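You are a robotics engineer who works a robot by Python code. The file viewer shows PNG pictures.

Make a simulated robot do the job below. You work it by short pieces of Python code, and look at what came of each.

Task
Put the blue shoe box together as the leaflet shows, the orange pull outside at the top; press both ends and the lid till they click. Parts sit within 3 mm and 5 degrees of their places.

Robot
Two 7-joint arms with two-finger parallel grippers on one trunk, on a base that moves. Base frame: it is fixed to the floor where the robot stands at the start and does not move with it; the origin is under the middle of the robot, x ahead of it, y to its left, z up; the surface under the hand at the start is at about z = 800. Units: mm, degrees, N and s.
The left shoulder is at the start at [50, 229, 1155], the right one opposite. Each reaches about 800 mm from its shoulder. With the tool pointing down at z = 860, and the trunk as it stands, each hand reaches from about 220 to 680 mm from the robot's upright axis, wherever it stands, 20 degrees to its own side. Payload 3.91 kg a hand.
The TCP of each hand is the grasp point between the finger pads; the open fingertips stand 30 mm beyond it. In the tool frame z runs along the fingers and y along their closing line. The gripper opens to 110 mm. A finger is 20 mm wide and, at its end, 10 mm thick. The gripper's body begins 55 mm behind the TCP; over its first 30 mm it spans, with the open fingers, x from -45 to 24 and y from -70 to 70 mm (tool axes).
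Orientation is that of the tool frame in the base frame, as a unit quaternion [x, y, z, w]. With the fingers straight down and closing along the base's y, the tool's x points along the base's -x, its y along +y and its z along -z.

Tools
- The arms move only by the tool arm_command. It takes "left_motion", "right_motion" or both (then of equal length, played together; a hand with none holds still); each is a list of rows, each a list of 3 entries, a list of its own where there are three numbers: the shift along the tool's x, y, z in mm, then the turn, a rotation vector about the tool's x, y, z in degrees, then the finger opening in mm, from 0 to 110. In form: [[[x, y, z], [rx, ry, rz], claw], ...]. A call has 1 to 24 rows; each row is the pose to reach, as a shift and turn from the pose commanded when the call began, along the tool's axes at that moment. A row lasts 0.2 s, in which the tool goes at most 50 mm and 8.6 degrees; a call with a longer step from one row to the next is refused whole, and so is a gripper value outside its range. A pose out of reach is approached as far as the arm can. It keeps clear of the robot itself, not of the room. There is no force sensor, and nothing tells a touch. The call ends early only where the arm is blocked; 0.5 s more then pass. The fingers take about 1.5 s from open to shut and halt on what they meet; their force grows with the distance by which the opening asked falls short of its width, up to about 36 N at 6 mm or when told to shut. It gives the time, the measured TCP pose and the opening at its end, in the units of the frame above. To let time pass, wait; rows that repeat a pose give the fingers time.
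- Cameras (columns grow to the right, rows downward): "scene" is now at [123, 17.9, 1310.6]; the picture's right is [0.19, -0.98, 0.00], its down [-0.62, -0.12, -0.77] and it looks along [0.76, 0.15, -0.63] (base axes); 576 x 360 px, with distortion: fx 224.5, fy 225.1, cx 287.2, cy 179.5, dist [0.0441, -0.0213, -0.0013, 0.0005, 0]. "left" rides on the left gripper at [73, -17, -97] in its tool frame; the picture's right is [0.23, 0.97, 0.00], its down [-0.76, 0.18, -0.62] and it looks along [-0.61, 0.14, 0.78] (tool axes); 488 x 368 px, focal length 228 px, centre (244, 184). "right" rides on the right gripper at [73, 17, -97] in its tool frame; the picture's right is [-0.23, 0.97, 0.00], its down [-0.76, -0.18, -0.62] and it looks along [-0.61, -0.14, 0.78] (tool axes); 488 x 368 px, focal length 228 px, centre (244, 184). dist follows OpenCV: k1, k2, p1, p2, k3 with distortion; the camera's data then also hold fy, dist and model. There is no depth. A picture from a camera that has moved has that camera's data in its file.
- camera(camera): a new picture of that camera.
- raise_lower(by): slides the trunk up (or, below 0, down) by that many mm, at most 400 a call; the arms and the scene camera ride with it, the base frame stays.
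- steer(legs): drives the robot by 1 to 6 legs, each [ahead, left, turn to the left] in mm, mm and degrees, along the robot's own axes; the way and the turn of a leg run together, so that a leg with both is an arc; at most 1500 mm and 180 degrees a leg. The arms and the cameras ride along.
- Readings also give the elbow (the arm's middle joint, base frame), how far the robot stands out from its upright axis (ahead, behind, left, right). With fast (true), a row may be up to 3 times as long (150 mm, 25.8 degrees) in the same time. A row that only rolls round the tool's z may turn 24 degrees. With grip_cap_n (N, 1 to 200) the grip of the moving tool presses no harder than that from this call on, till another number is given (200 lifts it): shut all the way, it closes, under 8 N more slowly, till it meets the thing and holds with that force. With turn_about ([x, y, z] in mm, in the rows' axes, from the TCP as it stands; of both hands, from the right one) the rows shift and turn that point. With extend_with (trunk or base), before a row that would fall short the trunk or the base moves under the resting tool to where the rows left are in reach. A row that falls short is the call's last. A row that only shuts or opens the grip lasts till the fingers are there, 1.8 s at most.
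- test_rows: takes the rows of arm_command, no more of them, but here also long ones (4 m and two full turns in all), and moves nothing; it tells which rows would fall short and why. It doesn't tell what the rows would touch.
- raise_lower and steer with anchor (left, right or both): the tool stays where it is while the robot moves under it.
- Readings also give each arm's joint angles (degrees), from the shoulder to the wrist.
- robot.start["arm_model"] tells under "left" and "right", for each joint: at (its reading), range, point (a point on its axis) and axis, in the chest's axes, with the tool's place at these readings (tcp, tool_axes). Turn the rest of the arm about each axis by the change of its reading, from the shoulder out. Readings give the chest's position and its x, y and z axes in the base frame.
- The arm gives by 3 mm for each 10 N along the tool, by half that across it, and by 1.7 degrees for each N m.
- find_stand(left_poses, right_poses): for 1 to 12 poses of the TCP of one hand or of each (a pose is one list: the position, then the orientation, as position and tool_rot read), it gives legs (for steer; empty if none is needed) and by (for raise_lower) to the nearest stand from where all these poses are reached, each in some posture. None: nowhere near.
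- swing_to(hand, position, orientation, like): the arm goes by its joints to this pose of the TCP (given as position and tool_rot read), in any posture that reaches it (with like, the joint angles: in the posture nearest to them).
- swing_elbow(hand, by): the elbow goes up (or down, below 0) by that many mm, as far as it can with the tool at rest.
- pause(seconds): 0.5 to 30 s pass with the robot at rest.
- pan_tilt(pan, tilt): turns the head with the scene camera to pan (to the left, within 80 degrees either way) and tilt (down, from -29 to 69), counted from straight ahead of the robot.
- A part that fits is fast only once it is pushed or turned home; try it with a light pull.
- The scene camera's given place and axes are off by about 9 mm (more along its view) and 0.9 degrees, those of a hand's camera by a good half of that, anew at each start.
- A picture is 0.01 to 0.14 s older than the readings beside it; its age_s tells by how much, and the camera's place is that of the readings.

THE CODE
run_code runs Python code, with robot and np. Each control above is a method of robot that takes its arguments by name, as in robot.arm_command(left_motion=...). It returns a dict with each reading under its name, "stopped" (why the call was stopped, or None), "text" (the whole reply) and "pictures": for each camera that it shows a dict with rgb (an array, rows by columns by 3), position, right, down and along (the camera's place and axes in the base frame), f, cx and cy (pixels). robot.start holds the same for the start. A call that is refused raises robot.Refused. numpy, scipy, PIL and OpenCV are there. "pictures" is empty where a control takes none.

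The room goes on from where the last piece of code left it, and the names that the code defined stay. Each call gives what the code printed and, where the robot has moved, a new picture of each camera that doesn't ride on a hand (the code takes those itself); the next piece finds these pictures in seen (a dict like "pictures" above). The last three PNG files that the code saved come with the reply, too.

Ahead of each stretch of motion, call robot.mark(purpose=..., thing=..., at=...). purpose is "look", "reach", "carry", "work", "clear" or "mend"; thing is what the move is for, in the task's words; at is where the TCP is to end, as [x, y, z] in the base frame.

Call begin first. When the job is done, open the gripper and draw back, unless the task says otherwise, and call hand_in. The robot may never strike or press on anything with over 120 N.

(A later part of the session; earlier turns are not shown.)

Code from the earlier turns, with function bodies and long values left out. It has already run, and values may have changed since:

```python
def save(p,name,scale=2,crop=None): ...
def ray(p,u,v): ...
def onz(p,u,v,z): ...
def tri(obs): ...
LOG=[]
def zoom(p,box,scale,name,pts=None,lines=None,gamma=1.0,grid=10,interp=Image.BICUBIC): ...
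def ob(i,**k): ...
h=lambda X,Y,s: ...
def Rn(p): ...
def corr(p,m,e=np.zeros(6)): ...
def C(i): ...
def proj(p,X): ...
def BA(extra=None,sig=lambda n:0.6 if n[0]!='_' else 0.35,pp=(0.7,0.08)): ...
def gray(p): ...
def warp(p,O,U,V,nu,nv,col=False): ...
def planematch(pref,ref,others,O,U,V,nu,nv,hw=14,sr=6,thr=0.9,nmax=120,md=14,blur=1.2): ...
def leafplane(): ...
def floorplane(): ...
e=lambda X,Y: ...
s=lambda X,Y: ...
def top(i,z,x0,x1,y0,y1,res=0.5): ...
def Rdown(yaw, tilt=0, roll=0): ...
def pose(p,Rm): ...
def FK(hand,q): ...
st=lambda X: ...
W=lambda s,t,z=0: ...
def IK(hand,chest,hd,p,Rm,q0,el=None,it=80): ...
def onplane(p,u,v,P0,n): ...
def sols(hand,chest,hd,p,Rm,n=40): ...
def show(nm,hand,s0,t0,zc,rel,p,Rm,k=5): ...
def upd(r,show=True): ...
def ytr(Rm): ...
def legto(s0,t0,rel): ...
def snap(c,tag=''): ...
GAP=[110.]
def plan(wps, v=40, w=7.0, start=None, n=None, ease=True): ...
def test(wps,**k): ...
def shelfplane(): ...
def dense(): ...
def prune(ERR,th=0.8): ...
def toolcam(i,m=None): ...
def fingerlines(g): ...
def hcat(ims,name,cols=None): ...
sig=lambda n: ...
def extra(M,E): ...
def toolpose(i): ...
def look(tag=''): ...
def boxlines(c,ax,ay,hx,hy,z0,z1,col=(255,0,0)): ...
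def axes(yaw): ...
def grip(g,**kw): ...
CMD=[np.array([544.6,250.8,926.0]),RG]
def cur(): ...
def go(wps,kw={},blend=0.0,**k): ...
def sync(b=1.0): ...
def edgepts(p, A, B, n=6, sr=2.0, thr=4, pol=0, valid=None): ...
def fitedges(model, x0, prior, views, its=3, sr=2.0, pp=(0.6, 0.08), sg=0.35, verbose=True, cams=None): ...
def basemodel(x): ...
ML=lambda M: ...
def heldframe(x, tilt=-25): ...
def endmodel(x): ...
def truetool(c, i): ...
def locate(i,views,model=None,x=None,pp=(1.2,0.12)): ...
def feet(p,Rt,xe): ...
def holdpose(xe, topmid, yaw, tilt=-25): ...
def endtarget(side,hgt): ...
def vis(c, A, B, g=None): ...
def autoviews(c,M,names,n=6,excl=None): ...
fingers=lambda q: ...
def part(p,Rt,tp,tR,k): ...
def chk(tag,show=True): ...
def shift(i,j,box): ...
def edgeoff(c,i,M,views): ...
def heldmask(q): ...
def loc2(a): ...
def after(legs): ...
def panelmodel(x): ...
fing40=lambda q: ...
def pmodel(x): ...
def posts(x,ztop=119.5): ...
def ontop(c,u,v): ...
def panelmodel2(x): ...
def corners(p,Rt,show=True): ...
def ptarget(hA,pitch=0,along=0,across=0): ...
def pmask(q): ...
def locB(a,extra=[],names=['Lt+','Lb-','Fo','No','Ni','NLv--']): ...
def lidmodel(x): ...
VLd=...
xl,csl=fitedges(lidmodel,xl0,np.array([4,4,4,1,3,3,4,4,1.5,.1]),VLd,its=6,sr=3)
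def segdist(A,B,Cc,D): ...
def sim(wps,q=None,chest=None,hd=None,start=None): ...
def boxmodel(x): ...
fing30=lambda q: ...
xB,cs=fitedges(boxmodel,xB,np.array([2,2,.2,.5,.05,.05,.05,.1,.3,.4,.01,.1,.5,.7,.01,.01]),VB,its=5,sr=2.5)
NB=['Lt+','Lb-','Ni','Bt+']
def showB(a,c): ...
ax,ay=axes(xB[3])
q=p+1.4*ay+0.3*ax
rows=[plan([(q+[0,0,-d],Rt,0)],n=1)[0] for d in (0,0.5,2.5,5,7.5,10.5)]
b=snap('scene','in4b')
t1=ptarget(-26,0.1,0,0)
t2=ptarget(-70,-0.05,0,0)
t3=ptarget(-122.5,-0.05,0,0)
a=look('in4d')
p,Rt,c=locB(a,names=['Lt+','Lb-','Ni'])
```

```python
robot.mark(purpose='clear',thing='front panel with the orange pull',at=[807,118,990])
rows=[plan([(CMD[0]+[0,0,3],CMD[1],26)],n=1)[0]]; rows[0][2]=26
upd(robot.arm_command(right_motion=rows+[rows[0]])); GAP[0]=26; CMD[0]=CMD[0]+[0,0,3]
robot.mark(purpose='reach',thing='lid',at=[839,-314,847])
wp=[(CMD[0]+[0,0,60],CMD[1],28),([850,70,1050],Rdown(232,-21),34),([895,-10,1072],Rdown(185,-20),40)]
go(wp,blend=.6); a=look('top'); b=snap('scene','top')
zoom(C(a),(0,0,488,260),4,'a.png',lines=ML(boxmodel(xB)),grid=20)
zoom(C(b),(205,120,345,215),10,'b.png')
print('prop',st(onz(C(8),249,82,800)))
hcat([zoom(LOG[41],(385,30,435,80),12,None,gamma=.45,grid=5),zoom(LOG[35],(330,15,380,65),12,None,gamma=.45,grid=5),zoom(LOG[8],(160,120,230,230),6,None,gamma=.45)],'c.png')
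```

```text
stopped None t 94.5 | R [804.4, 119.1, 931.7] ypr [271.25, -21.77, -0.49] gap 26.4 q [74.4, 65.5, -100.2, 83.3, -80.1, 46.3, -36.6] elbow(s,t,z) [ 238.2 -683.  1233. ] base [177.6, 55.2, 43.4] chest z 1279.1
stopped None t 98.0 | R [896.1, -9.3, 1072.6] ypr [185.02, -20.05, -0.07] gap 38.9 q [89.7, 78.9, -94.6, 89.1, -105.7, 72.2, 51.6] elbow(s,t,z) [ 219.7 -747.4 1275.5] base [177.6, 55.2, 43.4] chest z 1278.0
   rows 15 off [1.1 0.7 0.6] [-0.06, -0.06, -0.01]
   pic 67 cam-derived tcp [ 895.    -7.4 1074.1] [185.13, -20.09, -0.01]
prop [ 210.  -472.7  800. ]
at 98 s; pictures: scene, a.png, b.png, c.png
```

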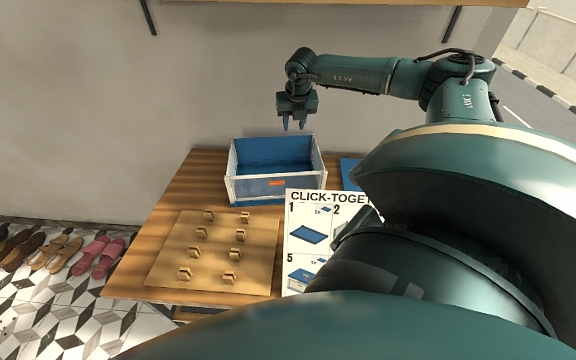

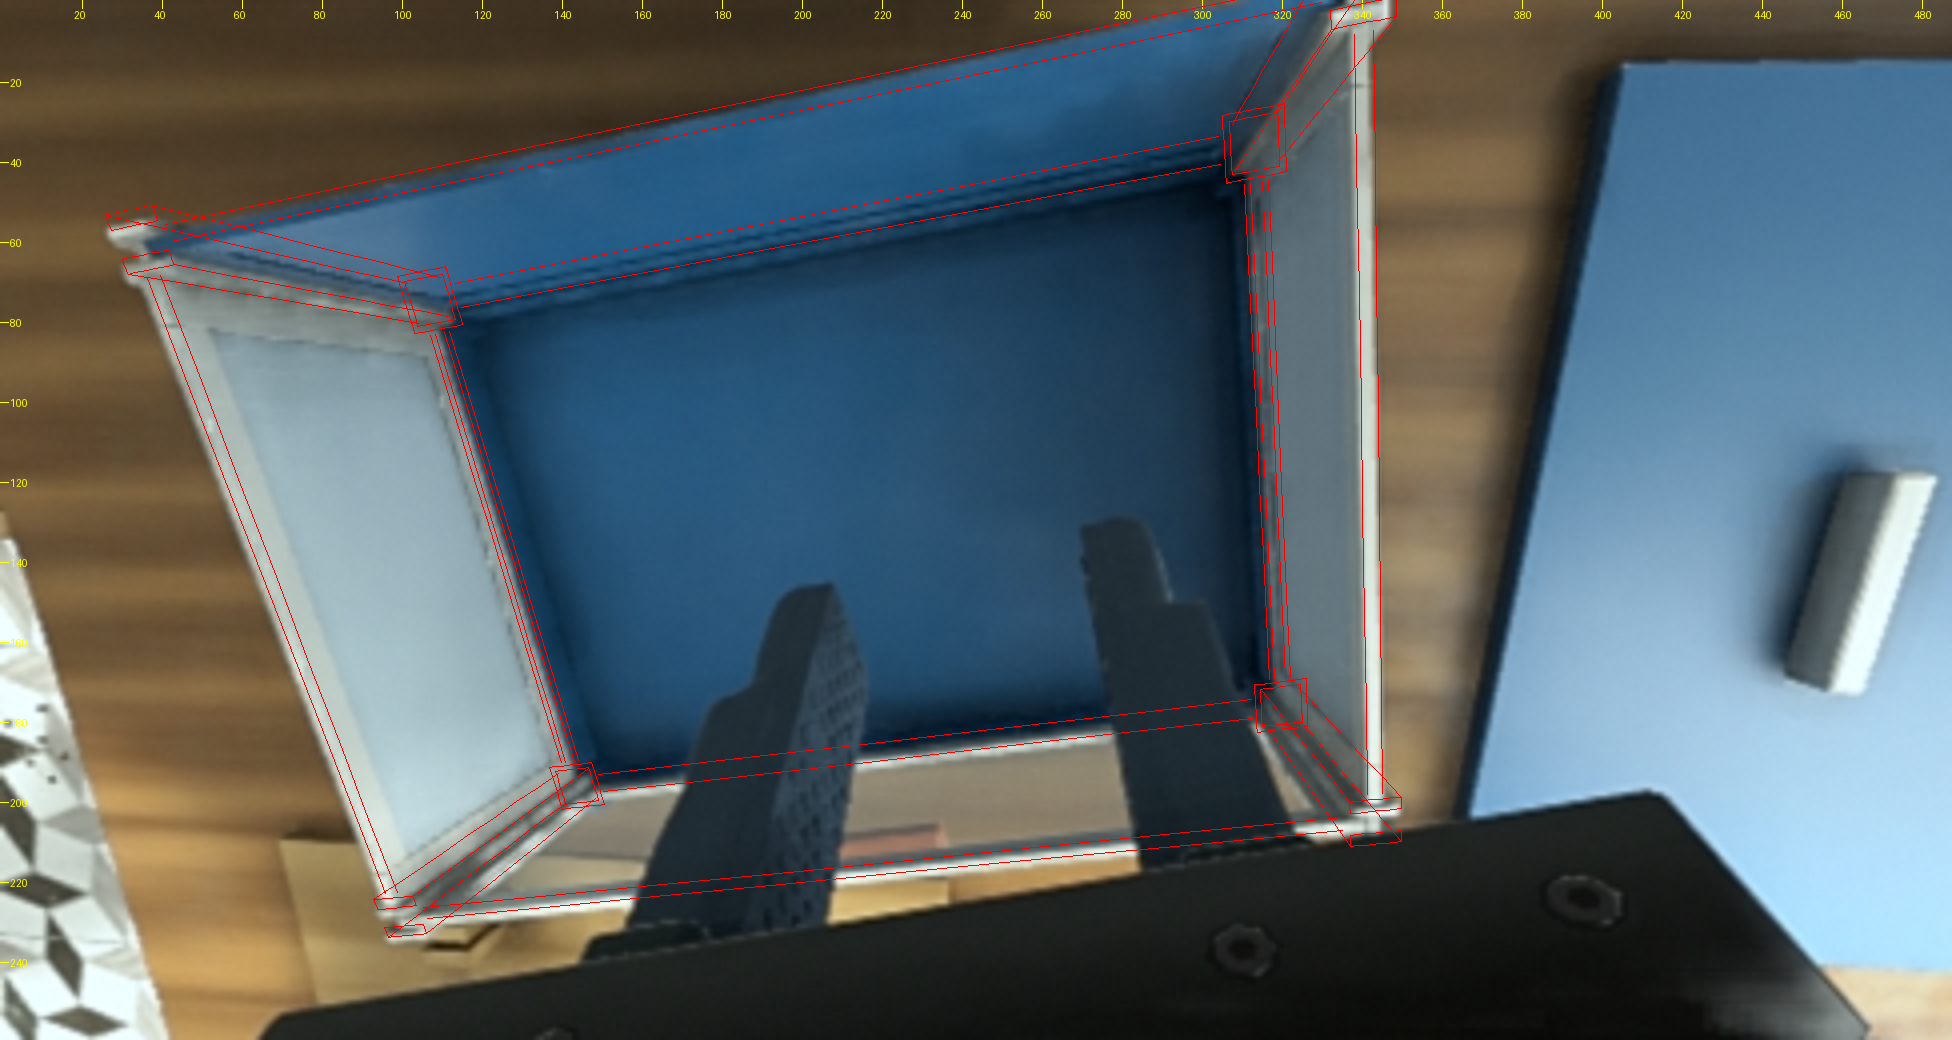

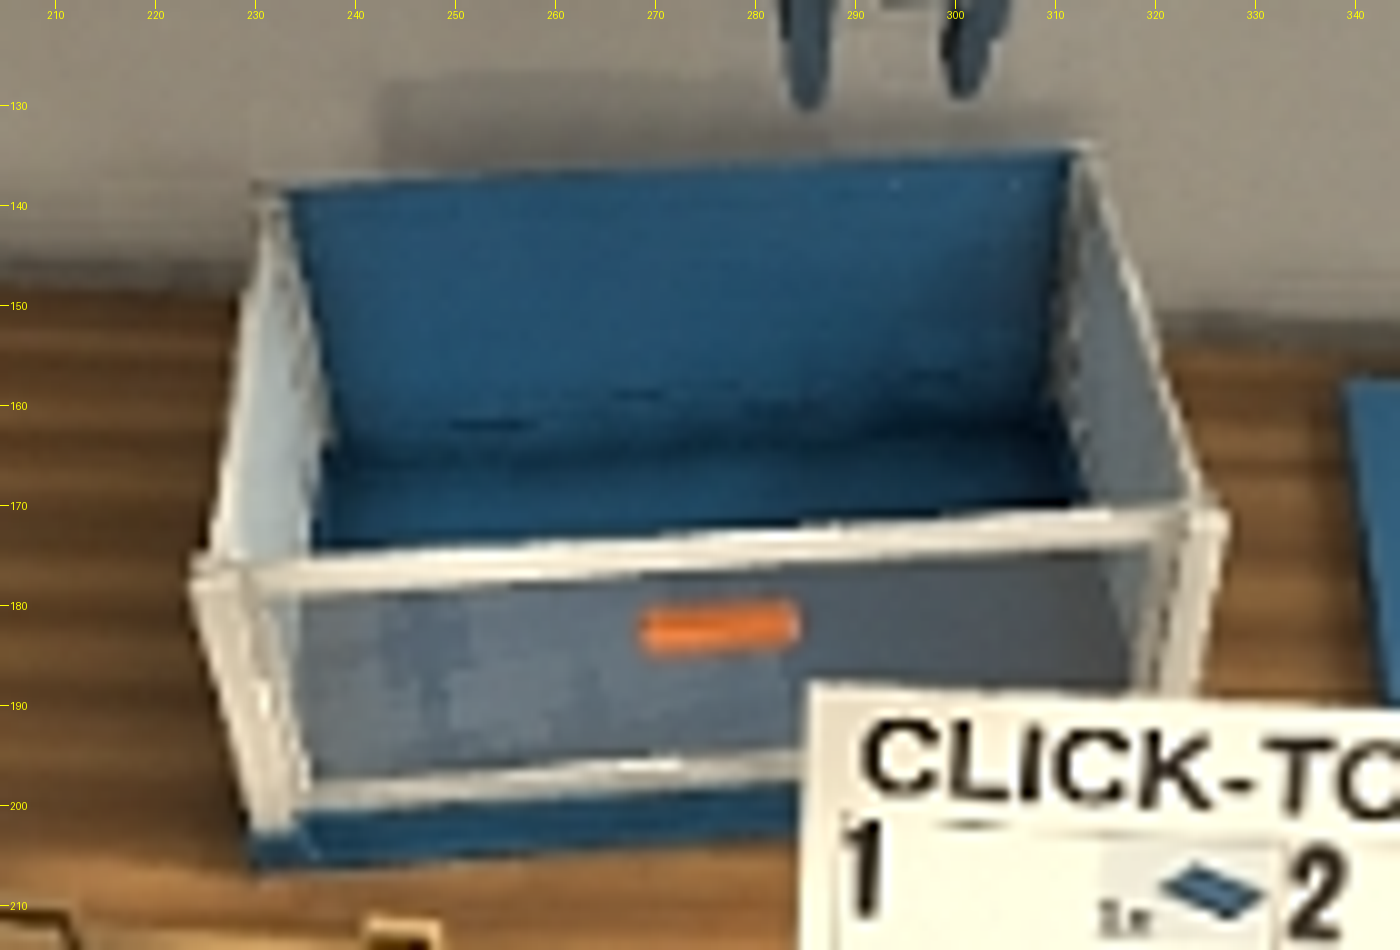

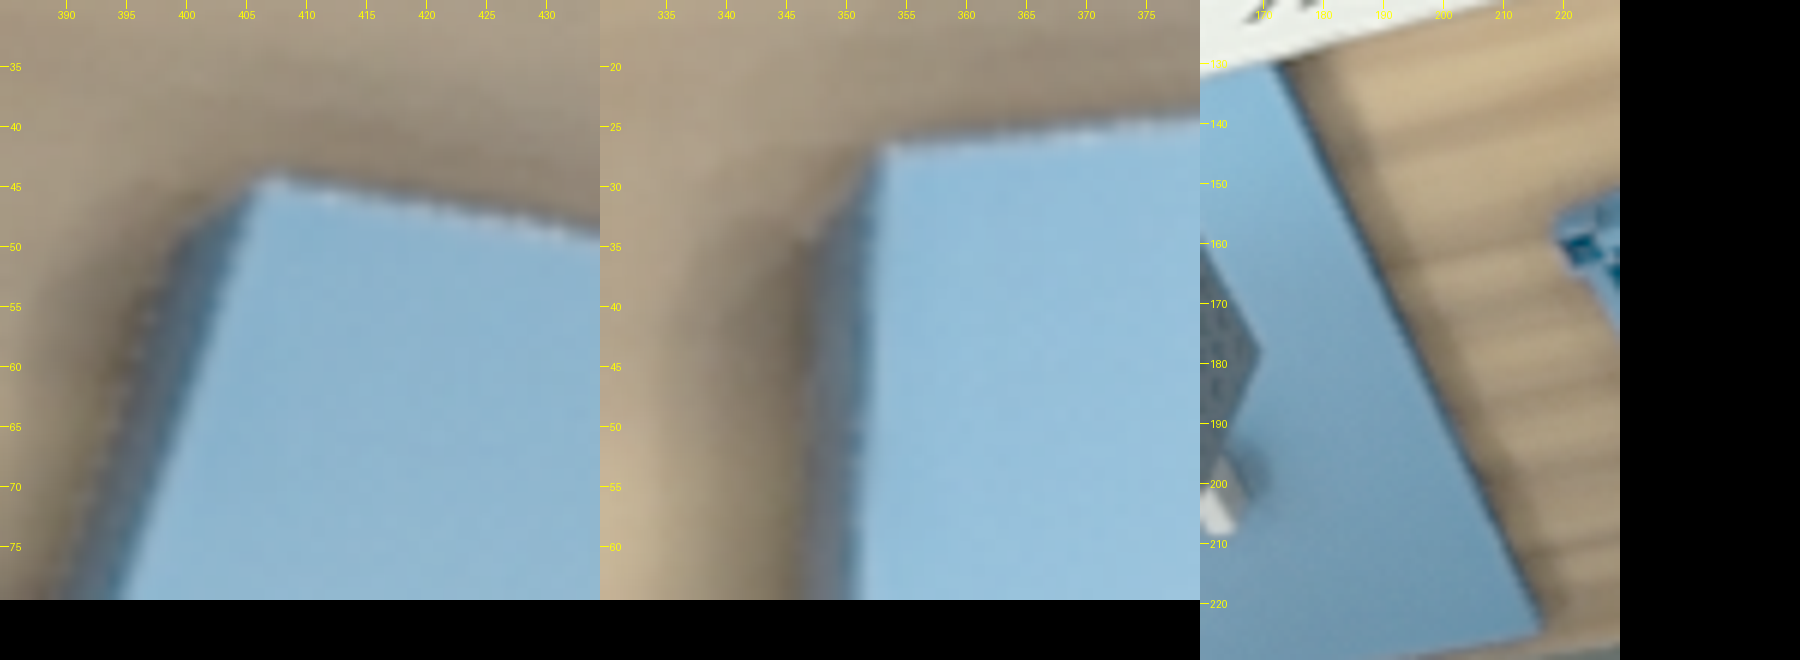

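```python
def both(x):
    M=boxmodel(x[:16]); M.update({'l_'+k:v for k,v in lidmodel(x[16:]).items()}); return M
pre=lambda V:[('l_'+v[0],)+tuple(v[1:]) for v in V]
VL2={i:pre(VLd[i]) for i in (34,35,41,5)}; VL2[8]=pre([v for v in VLd[8] if v[0]!='right'])
for i in (34,35,41): VL2[i]+=[('l_leftb',.05,.5,4)]
M=boxmodel(xB)
VL2[67]=pre([('far',.03,.3,3),('left',.03,.6,5),('leftb',.05,.5,4),('hfar',.2,.8,1),('hnear',.2,.8,1),('hleft',.1,.9,3),('hright',.1,.9,3),('hleftb',.1,.9,3)])+[('Lt+',.05,.95,6),('Rt-',.1,.95,6),('Rt+',.1,.95,6),('Bt+',.05,.8,6),('Pt-',.03,.2,2),('Pt-',.47,.72,3),('Pt+',.47,.72,3),('Lb-',.1,.9,4),('Rb+',.1,.9,4),('NLfl-',.2,.8,1),('FLfl+',.2,.8,1)]
x0=np.r_[xB,xl]; x0[0]-=1; x0[25]=14
xx,cs=fitedges(both,x0,np.r_[[2,2,.2,.5,.05,.05,.05,.1,.25,.2,.4,.1,.5,.5,.5,.5],[2,2,2,.5,2,.3,1,1,.5,3]],VL2,its=6,sr=2.5)
xB3=xB.copy(); xBn=xx[:16]; xl=xx[16:]
zoom(cs[67],(0,0,488,260),4,'a.png',lines=ML(both(xx)),grid=20)
for nm,bx in dict(leaf=(284,186,330,280),rack=(145,215,280,295),boxL=(220,192,240,212),boxR=(308,130,330,160),lid=(334,150,352,175)).items(): print(nm,shift(58,68,bx))
```

```text
x [909.72, 55.6, 820.66, 1.18, 103.07, 158.26, 4.19, 10.4, 120.01, -0.25, -0.36, 7.15, 0.68, 119.65, 0.04, 118.98, 838.74, -313.26, 815.12, -8.65, 169.12, 114.79, 22.36, 39.48, 6.37, 16.62] 
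sd [0.56, 0.43, 0.19, 0.09, 0.05, 0.05, 0.05, 0.1, 0.22, 0.18, 0.24, 0.1, 0.35, 0.49, 0.37, 0.47, 0.42, 0.57, 0.79, 0.09, 0.43, 0.23, 0.25, 0.18, 0.09, 0.47]
 pic 34 [0.23, 0.34, 0.05, 0.03, -0.04, -0.01] {'l_far': (4, 0.05), 'l_left': (5, 0.01), 'l_hfar': (1, 0.04), 'l_hnear': (1, -0.2), 'l_hleft': (3, -0.05), 'l_hright': (3, -0.01), 'l_hleftb': (3, -0.03), 'l_hvn': (1, 0.04), 'l_leftb': (3, 0.02)}
 pic 35 [-0.26, 0.03, -0.12, -0.0, 0.05, 0.02] {'l_far': (4, -0.07), 'l_left': (5, -0.06), 'l_hfar': (1, 0.16), 'l_hnear': (1, 0.24), 'l_hleft': (3, 0.07), 'l_hright': (3, -0.09), 'l_hleftb': (3, 0.2), 'l_hvn': (1, 0.13)}
 pic 41 [-0.18, -0.13, 0.48, -0.06, 0.03, 0.0] {'l_far': (3, 0.04), 'l_left': (5, -0.06), 'l_hfar': (1, -0.45), 'l_hnear': (1, 0.12), 'l_hleft': (3, 0.0), 'l_hright': (3, 0.17), 'l_hleftb': (3, 0.05), 'l_leftb': (4, 0.03)}
 pic 5 [-0.26, -0.33, -0.13, -0.04, 0.05, -0.07] {'l_left': (3, 0.21), 'l_right': (2, 0.15), 'l_hfar': (1, -0.4), 'l_hnear': (1, -0.04), 'l_hright': (2, -0.33), 'l_hleft': (2, 0.07)}
 pic 8 [-0.1, 0.0, -0.06, 0.01, 0.02, -0.01] {'l_far': (5, 0.02), 'l_left': (6, 0.01), 'l_hfar': (1, -0.47)}
 pic 67 [0.58, -0.04, -0.86, 0.01, -0.09, 0.03] {'l_far': (3, 0.02), 'l_left': (5, 0.03), 'l_leftb': (4, 0.02), 'l_hfar': (1, 0.37), 'l_hnear': (1, 0.01), 'l_hleft': (3, -0.13), 'l_hright': (3, 0.09), 'l_hleftb': (3, -0.16), 'Lt+': (6, 0.09), 'Rt-': (6, 0.08), 'Rt+': (6, -0.14), 'Bt+': (6, -0.02), 'Pt-': (5, 0.05), 'Pt+': (3, -0.04), 'Lb-': (4, 0.05), 'Rb+': (4, -0.01), 'NLfl-': (1, -0.83), 'FLfl+': (1, 0.83)}
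leaf (0.993, [0.019999999552965164, -0.28999999165534973])
rack (0.757, [0.4699999988079071, 0.019999999552965164])
boxL (0.883, [0.1899999976158142, -0.10999999940395355])
boxR (0.947, [-0.27000001072883606, -0.4000000059604645])
lid (0.813, [0.09000000357627869, 0.2800000011920929])
at 98 s; pictures: a.png
```

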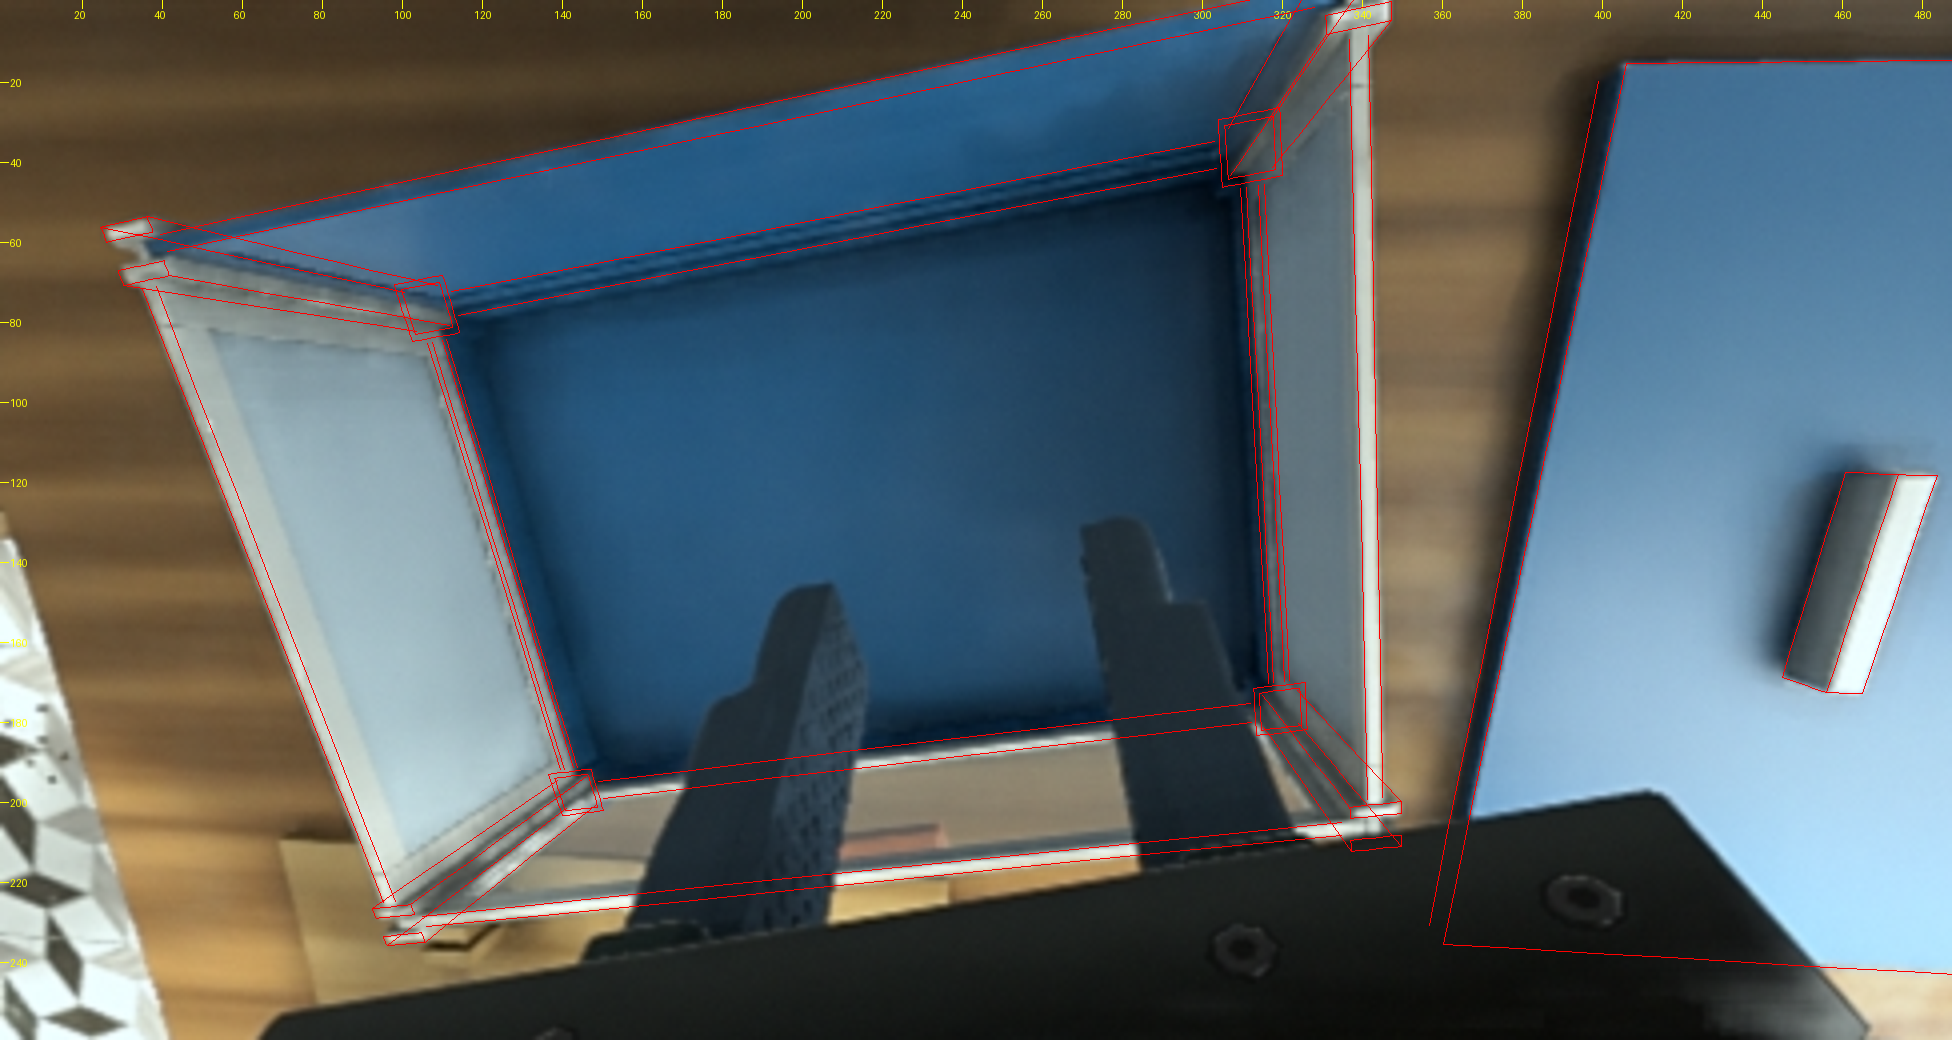

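```python
print(CMD[0], ytr(CMD[1]), GAP)
print(xl, xBn)
print(len(LOG))
```

```text
<lambda> (M)
[ 895.7   -9.6 1072.4] [185. -20.  -0.] [40]
[ 838.7 -313.3  815.1   -8.6  169.1  114.8   22.4   39.5    6.4   16.6] [909.7  55.6 820.7   1.2 103.1 158.3   4.2  10.4 120.   -0.3  -0.4   7.1
   0.7 119.6   0.  119. ]
69
at 98 s; pictures: none, as the robot has not moved
```

```python
from PIL import Image
Image.fromarray(LOG[68]['rgb'] if 'rgb' in LOG[68] else C(68)['rgb']).resize((1728,1080),Image.BICUBIC).save('s68.png')
Image.fromarray(C(67)['rgb']).resize((1464,1104),Image.BICUBIC).save('r67.png')
print(LOG[68].keys() if isinstance(LOG[68],dict) else type(LOG[68]))
```

```text
dict_keys(['position', 'right', 'down', 'along', 'f', 'cx', 'cy', 'fy', 'dist', 'model', 'age_s', 'rgb', 'cam', 'tag', 'r'])
at 98 s; pictures: s68.png, r67.png
```

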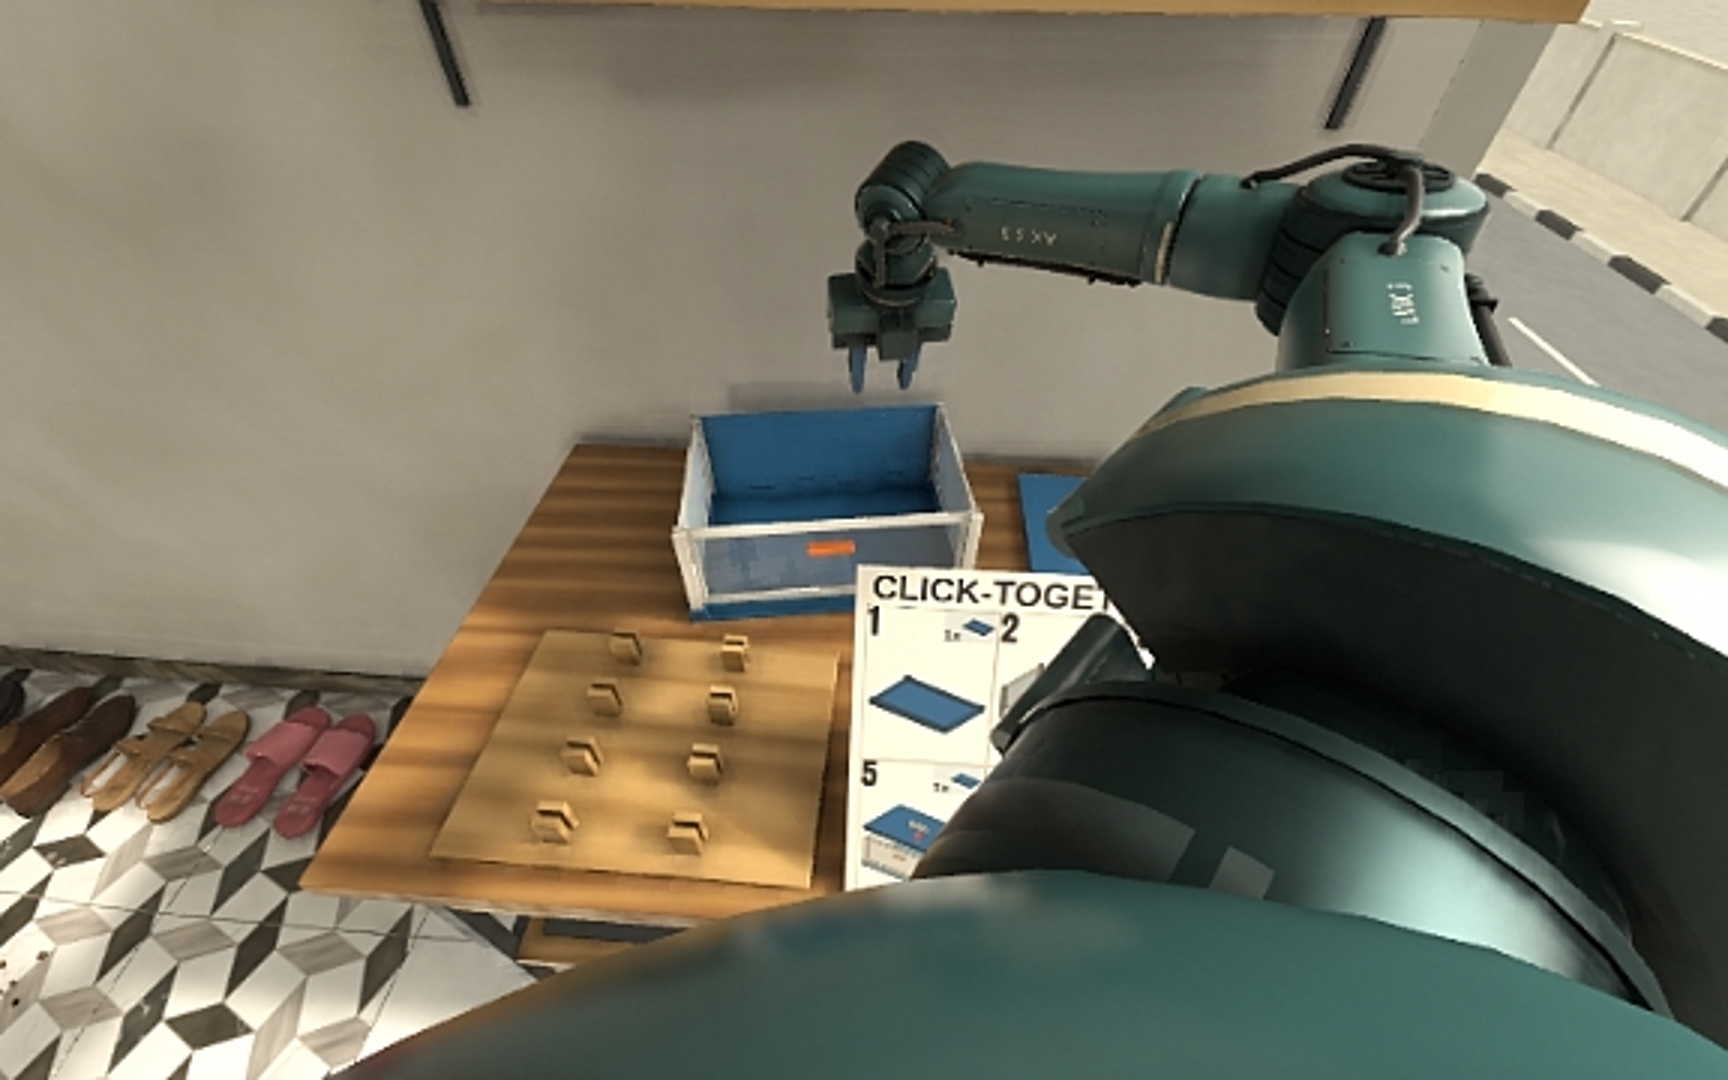

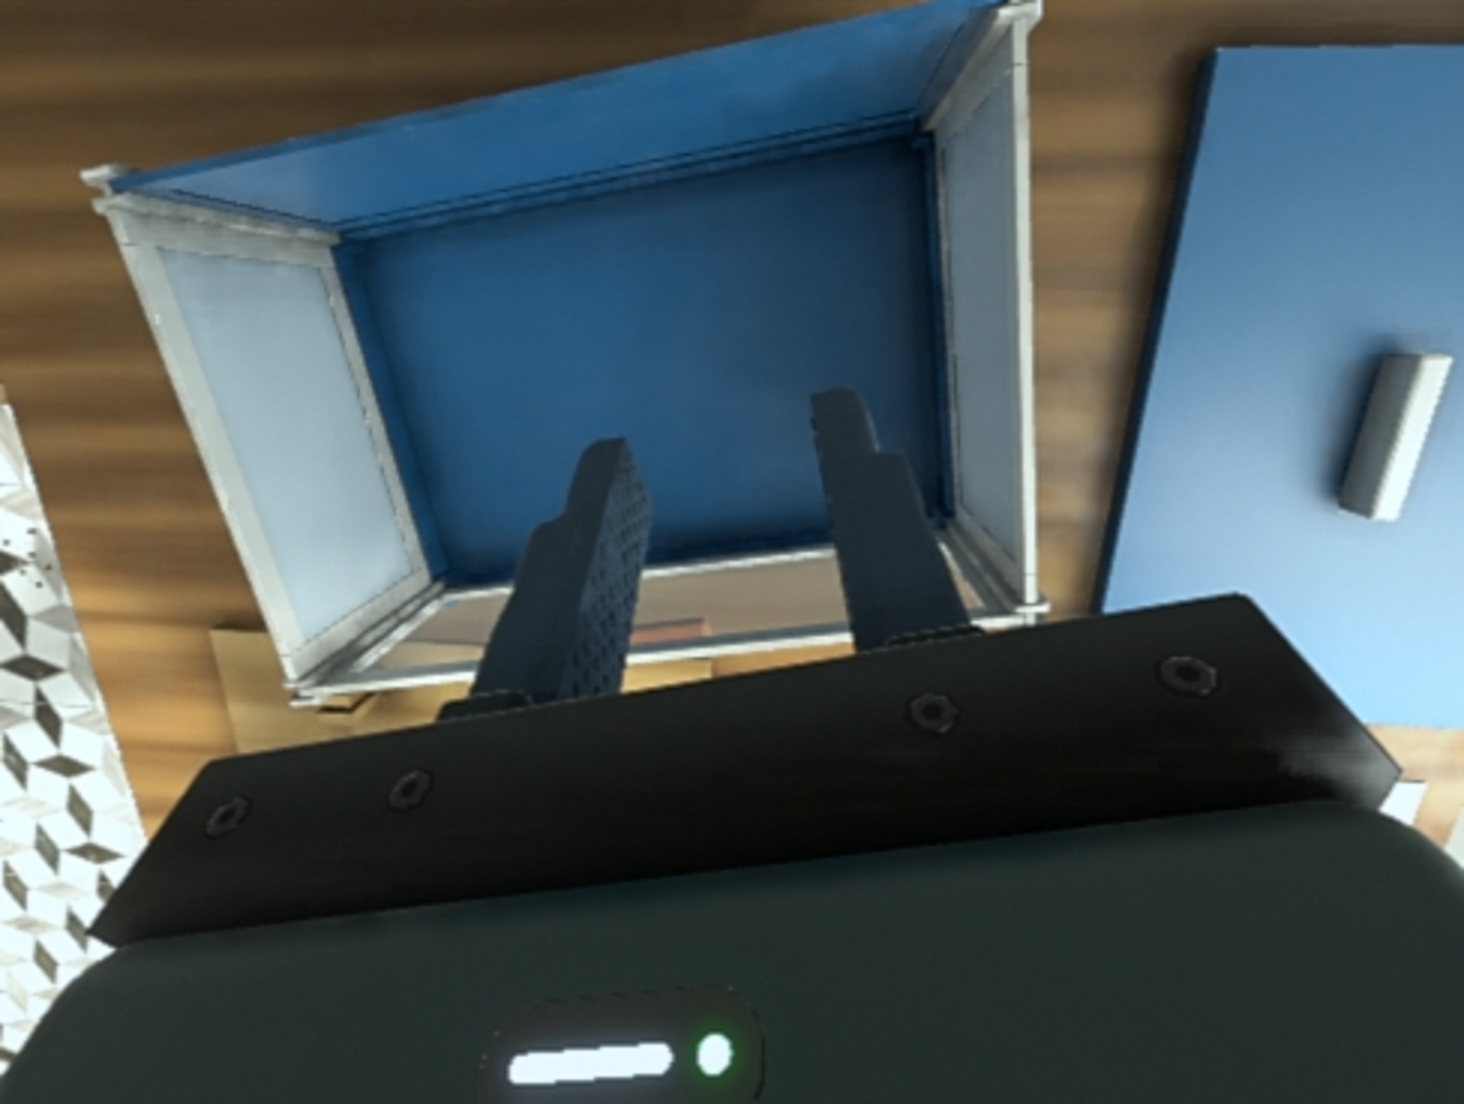

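```python
hp=np.array([xl[0],xl[1],0.]); yl=180+xl[3]
wp=[(hp+[0,0,965],Rdown(yl,0),40),(hp+[0,0,847.5],Rdown(yl,0),40),(hp+[0,0,1020],Rdown(yl,0),12),(np.array([860,-150,1020.]),Rdown(220,0),12),(np.array([909.7,55.5,1020.]),Rdown(271.2,0),12),(np.array([909.7,55.5,965.]),Rdown(271.2,0),12)]
sim(wp)
print(st(hp),st([909.7,55.5,0]))
```

```text
[ 839. -313.  965.] q [  81   99 -109   65  -76   65   15] err 0.0 elbow [ 162. -837. 1276.] wrist [ 432. -785. 1155.] axis to leaflet 188
[ 839. -313.  848.] q [  64   81 -127   48  -40   45   -1] err 0.0 elbow [ 209. -767. 1238.] wrist [ 432. -785. 1038.] axis to leaflet 153
[ 839. -313. 1020.] q [  85  103 -100   69  -83   76   17] err 0.2 elbow [ 147. -851. 1279.] wrist [ 432. -786. 1210.] axis to leaflet 157
[ 860. -150. 1020.] q [ 86  90 -99  79 -88  78  -8] err 0.1 elbow [ 193. -797. 1273.] wrist [ 428. -621. 1210.] axis to leaflet 202
[ 910.   56. 1020.] q [ 86  57 -97  56 -86  80 -48] err 0.0 elbow [ 247. -628. 1262.] wrist [ 447. -410. 1210.] axis to leaflet 201
[910.  56. 965.] q [ 79  54 -98  52 -85  73 -50] err 0.0 elbow [ 245. -616. 1239.] wrist [ 447. -410. 1155.] axis to leaflet 183
[ 431.7 -785.5    0. ] [ 447.1 -410.3    0. ]
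at 98 s; pictures: none, as the robot has not moved
```

```python
wp=[(np.array([880,-190,1050.]),Rdown(177,-19),40),(np.array([868,-308,985.]),Rdown(172,-16),36)]
sim(wp); test(wp)
robot.mark(purpose='reach',thing='lid',at=[838.7,-313.3,847.5])
r=go(wp,blend=0.5); i=look('lid1')
c=C(i)
zoom(c,(0,0,488,368),3,'a.png',lines=ML(lidmodel(xl)),grid=20)
```

```text
[ 880. -190. 1050.] q [  88  101  -97   90 -101   66   39] err 0.1 elbow [ 156. -843. 1277.] wrist [ 393. -663. 1230.] axis to leaflet 205
[ 868. -308.  985.] q [  85  105 -108   75  -90   53   24] err 0.1 elbow [ 139. -858. 1276.] wrist [ 408. -776. 1168.] axis to leaflet 184
9 every row is in reach
stopped None t 100.2 | R [868.9, -308.8, 984.3] ypr [172.06, -16.21, 0.44] gap 36.7 q [90.6, 104.9, -111.6, 74.7, -90.6, 54.4, 22.9] elbow(s,t,z) [ 135.1 -861.6 1270.4] base [177.6, 55.2, 43.4] chest z 1277.5
   rows 9 off [ 0.9 -0.8 -0.7] [0.39, -0.27, 0.18]
   pic 69 cam-derived tcp [ 868.8 -308.5  984.6] [172.06, -16.27, 0.33]
at 100 s; pictures: scene, a.png
```

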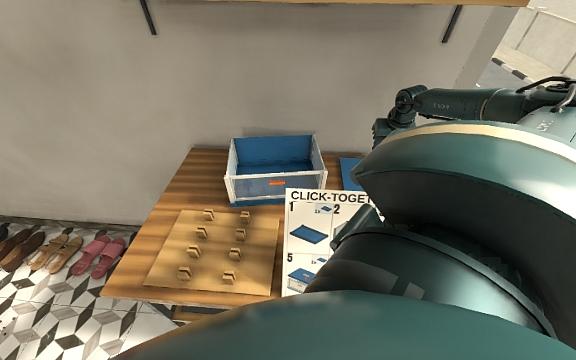

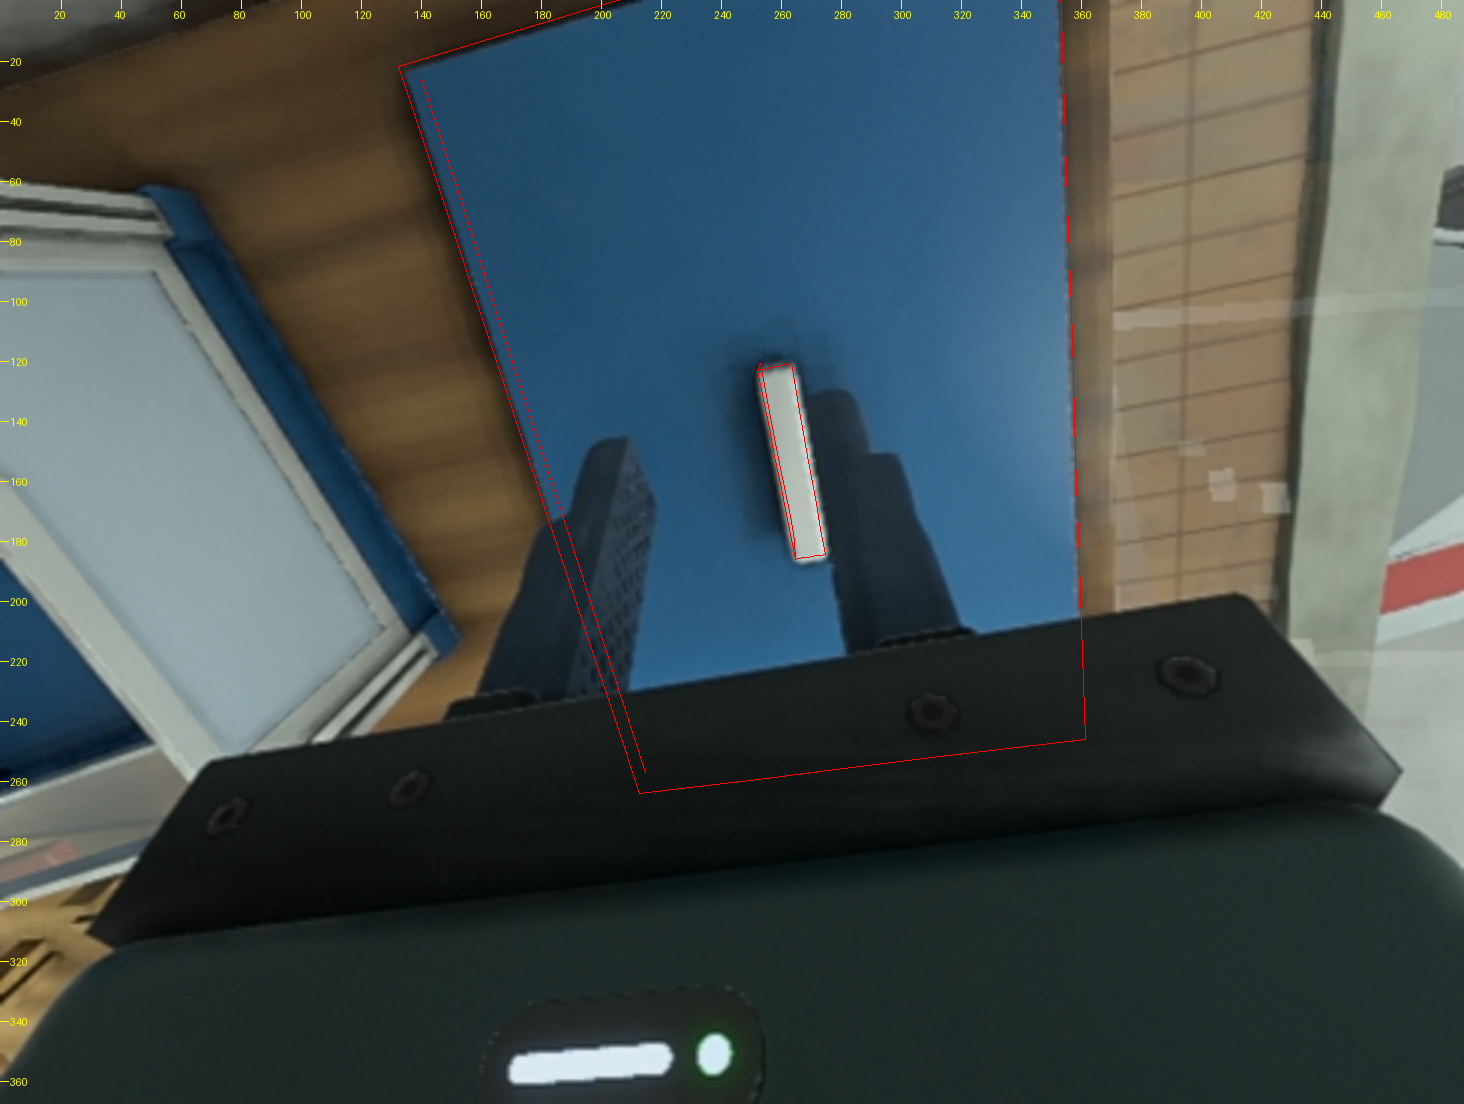

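```python
V69=[('far',0.02,0.28,4),('left',0.02,0.48,8),('right',0.12,0.62,8),('hfar',0.2,0.8,1),('hnear',0.2,0.8,1),('hright',0.05,0.95,4),('hleftb',0.1,0.9,4)]
V67=[('far',0.02,0.3,4),('left',0.02,0.7,8),('near',0.42,0.52,2),('hfar',0.2,0.8,1),('hnear',0.2,0.8,1),('hright',0.05,0.95,4),('hleftb',0.1,0.9,4)]
x1,cs=fitedges(lidmodel,xl,np.array([3,3,1.0,1,2,2,1.5,1.5,.7,2]),{69:V69,67:V67},sr=3,its=4)
a=zoom(cs[69],(235,105,295,200),10,None,lines=ML(lidmodel(x1)))
b=zoom(cs[69],(235,105,295,200),10,None)
hcat([a,b],'a.png')
zoom(cs[67],(350,0,488,260),5,'b.png',lines=ML(lidmodel(x1)))
```

```text
x [836.73, -312.63, 814.6, -8.72, 169.78, 114.2, 21.43, 39.86, 7.85, 16.62] 
sd [0.65, 0.62, 0.77, 0.11, 0.52, 0.32, 0.52, 0.29, 0.19, 2.0]
 pic 69 [0.17, 0.05, 0.71, 0.03, -0.03, 0.04] {'far': (4, 0.02), 'left': (8, -0.1), 'right': (8, 0.0), 'hfar': (1, -0.25), 'hnear': (1, 0.19), 'hright': (4, -0.1), 'hleftb': (4, 0.61)}
 pic 67 [-0.09, -0.07, -0.52, 0.06, -0.02, -0.04] {'far': (4, -0.04), 'left': (8, 0.12), 'hfar': (1, 0.45), 'hnear': (1, -0.14), 'hright': (4, 0.0), 'hleftb': (4, -1.54)}
at 100 s; pictures: a.png, b.png
```

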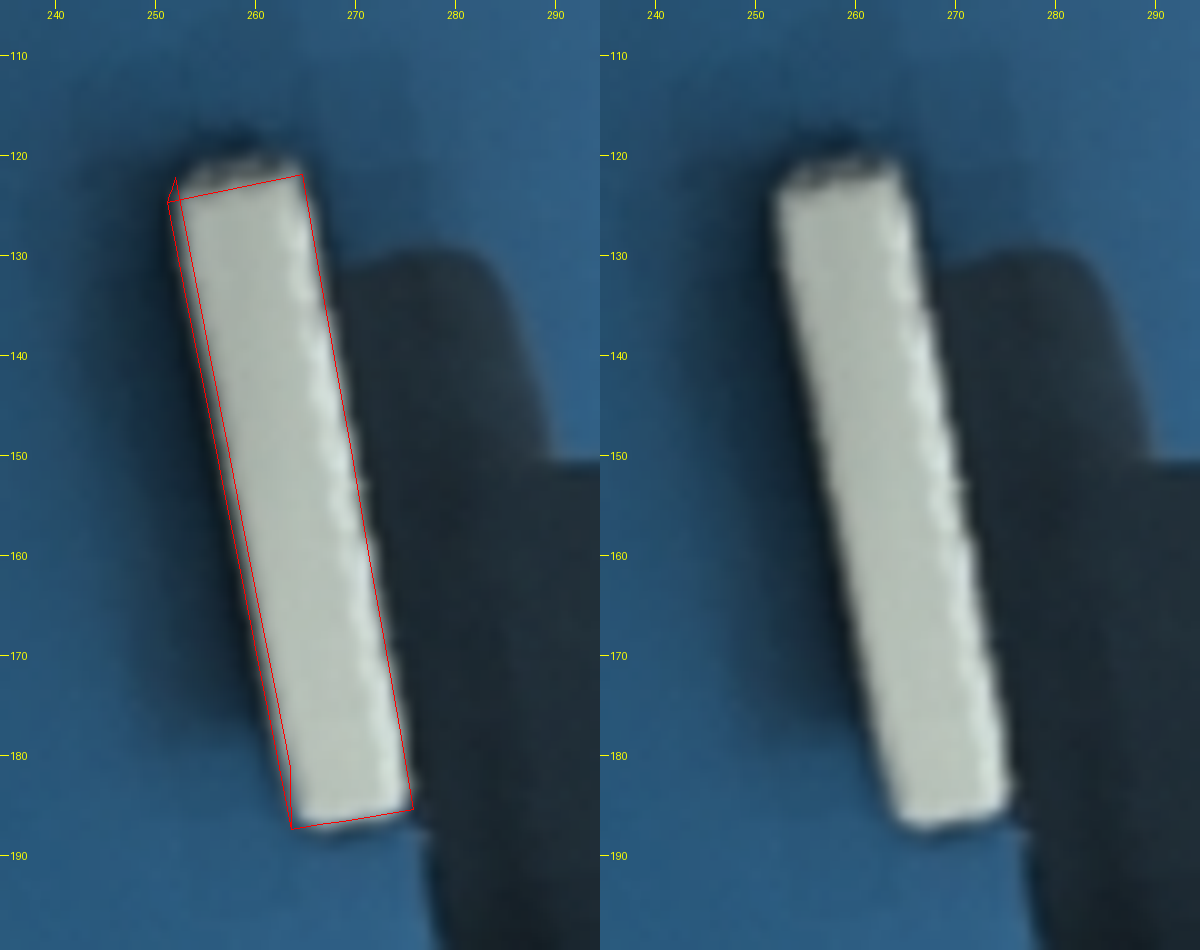

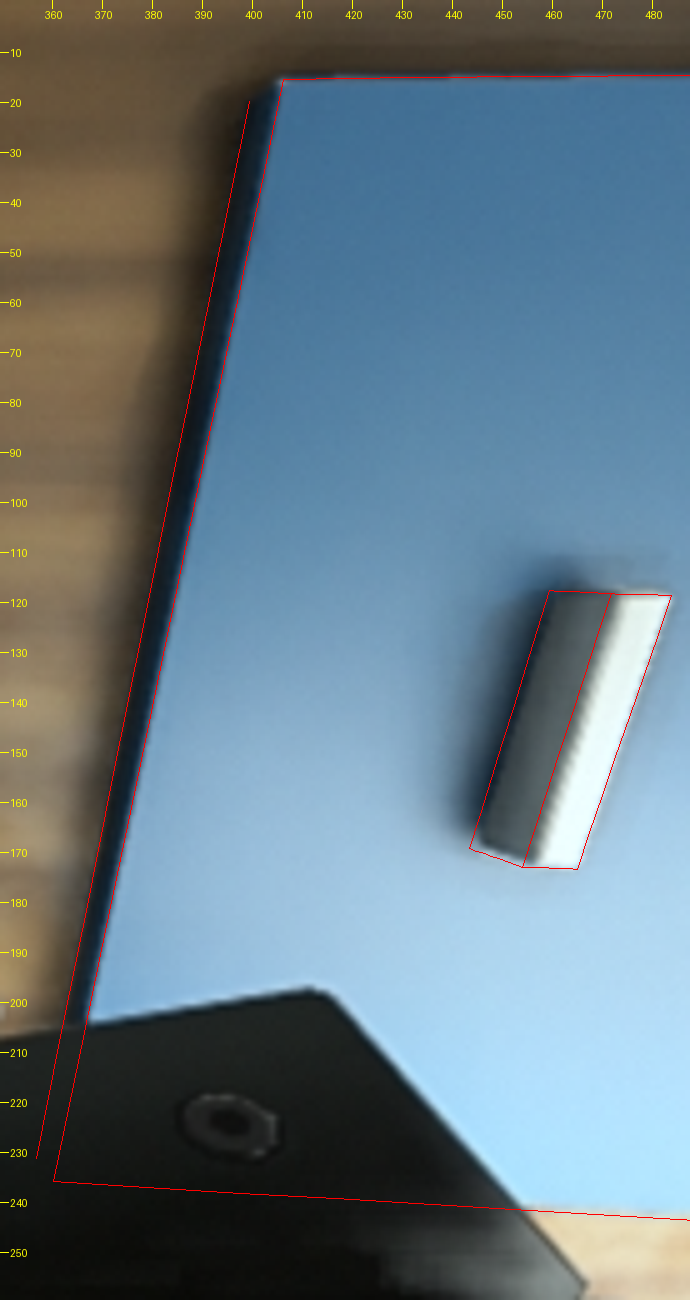

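```python
M=lidmodel(x1); A,B=M['near']; print([(round(f,2),proj(cs[67],A+f*(B-A))[0].round(1).tolist()) for f in np.arange(.4,.7,.04)])
V69=[('far',0.02,0.28,4),('left',0.02,0.48,8),('right',0.12,0.62,8),('hfar',0.2,0.8,1),('hnear',0.2,0.8,1),('hright',0.05,0.95,4),('hleft',0.1,0.9,4)]
V67=[('far',0.02,0.3,4),('left',0.02,0.7,8),('near',0.51,0.6,2),('hfar',0.2,0.8,1),('hnear',0.2,0.8,1),('hright',0.05,0.95,4),('hleft',0.1,0.9,4)]
x0=x1.copy(); x0[8]=6.8
x1,cs=fitedges(lidmodel,x0,np.array([3,3,1.0,1,2,2,1.5,1.5,.7,2]),{69:V69,67:V67},sr=2.5,its=4)
```

```text
[(np.float64(0.4), [412.9, 239.0]), (np.float64(0.44), [418.2, 239.3]), (np.float64(0.48), [423.6, 239.7]), (np.float64(0.52), [429.0, 240.0]), (np.float64(0.56), [434.4, 240.3]), (np.float64(0.6), [439.9, 240.6]), (np.float64(0.64), [445.3, 241.0]), (np.float64(0.68), [450.8, 241.3])]
x [837.01, -313.12, 814.3, -8.65, 169.51, 114.09, 23.41, 39.67, 7.08, 16.62] 
sd [0.64, 0.61, 0.76, 0.1, 0.51, 0.32, 0.5, 0.29, 0.17, 2.0]
 pic 69 [0.15, 0.03, 0.38, -0.01, -0.02, 0.0] {'far': (4, 0.04), 'left': (8, 0.02), 'right': (8, 0.03), 'hfar': (1, -0.29), 'hnear': (1, 0.02), 'hright': (4, -0.51), 'hleft': (4, 0.18)}
 pic 67 [-0.16, -0.01, -0.27, 0.02, 0.02, -0.02] {'far': (4, -0.08), 'left': (8, 0.02), 'hfar': (1, 0.48), 'hnear': (1, -0.04), 'hright': (4, 0.27), 'hleft': (4, -0.87)}
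at 100 s; pictures: none, as the robot has not moved
```

```python
hp=np.array([x1[0],x1[1],0.]); yl=180+x1[3]
wp=[(hp+[8,1,920],Rdown(yl,-4),36),(hp+[0,0,876],Rdown(yl,0),36)]
sim(wp); test(wp,v=32,w=5)
r=go(wp,blend=0.5,v=32,w=5); i=look('lid2')
c=C(i)
zoom(c,(0,0,488,368),3,'a.png',lines=ML(lidmodel(x1)),grid=20)
```

```text
[ 845. -312.  920.] q [  88   96 -126   63  -72   53   14] err 0.1 elbow [ 171. -825. 1266.] wrist [ 425. -783. 1110.] axis to leaflet 171
[ 837. -313.  876.] q [  80   86 -135   54  -51   48    4] err 0.1 elbow [ 198. -788. 1258.] wrist [ 430. -786. 1066.] axis to leaflet 165
5 every row is in reach
stopped None t 101.6 | R [837.5, -312.6, 876.0] ypr [171.51, 0.11, -0.12] gap 36.7 q [77.9, 86.0, -132.6, 54.0, -51.2, 48.2, 4.8] elbow(s,t,z) [ 198.8 -787.1 1257. ] base [177.6, 55.2, 43.4] chest z 1277.5
   rows 5 off [0.5 0.5 0. ] [-0.11, 0.12, 0.16]
   pic 70 cam-derived tcp [ 836.9 -312.1  875.8] [171.44, 0.06, -0.15]
at 102 s; pictures: scene, a.png
```

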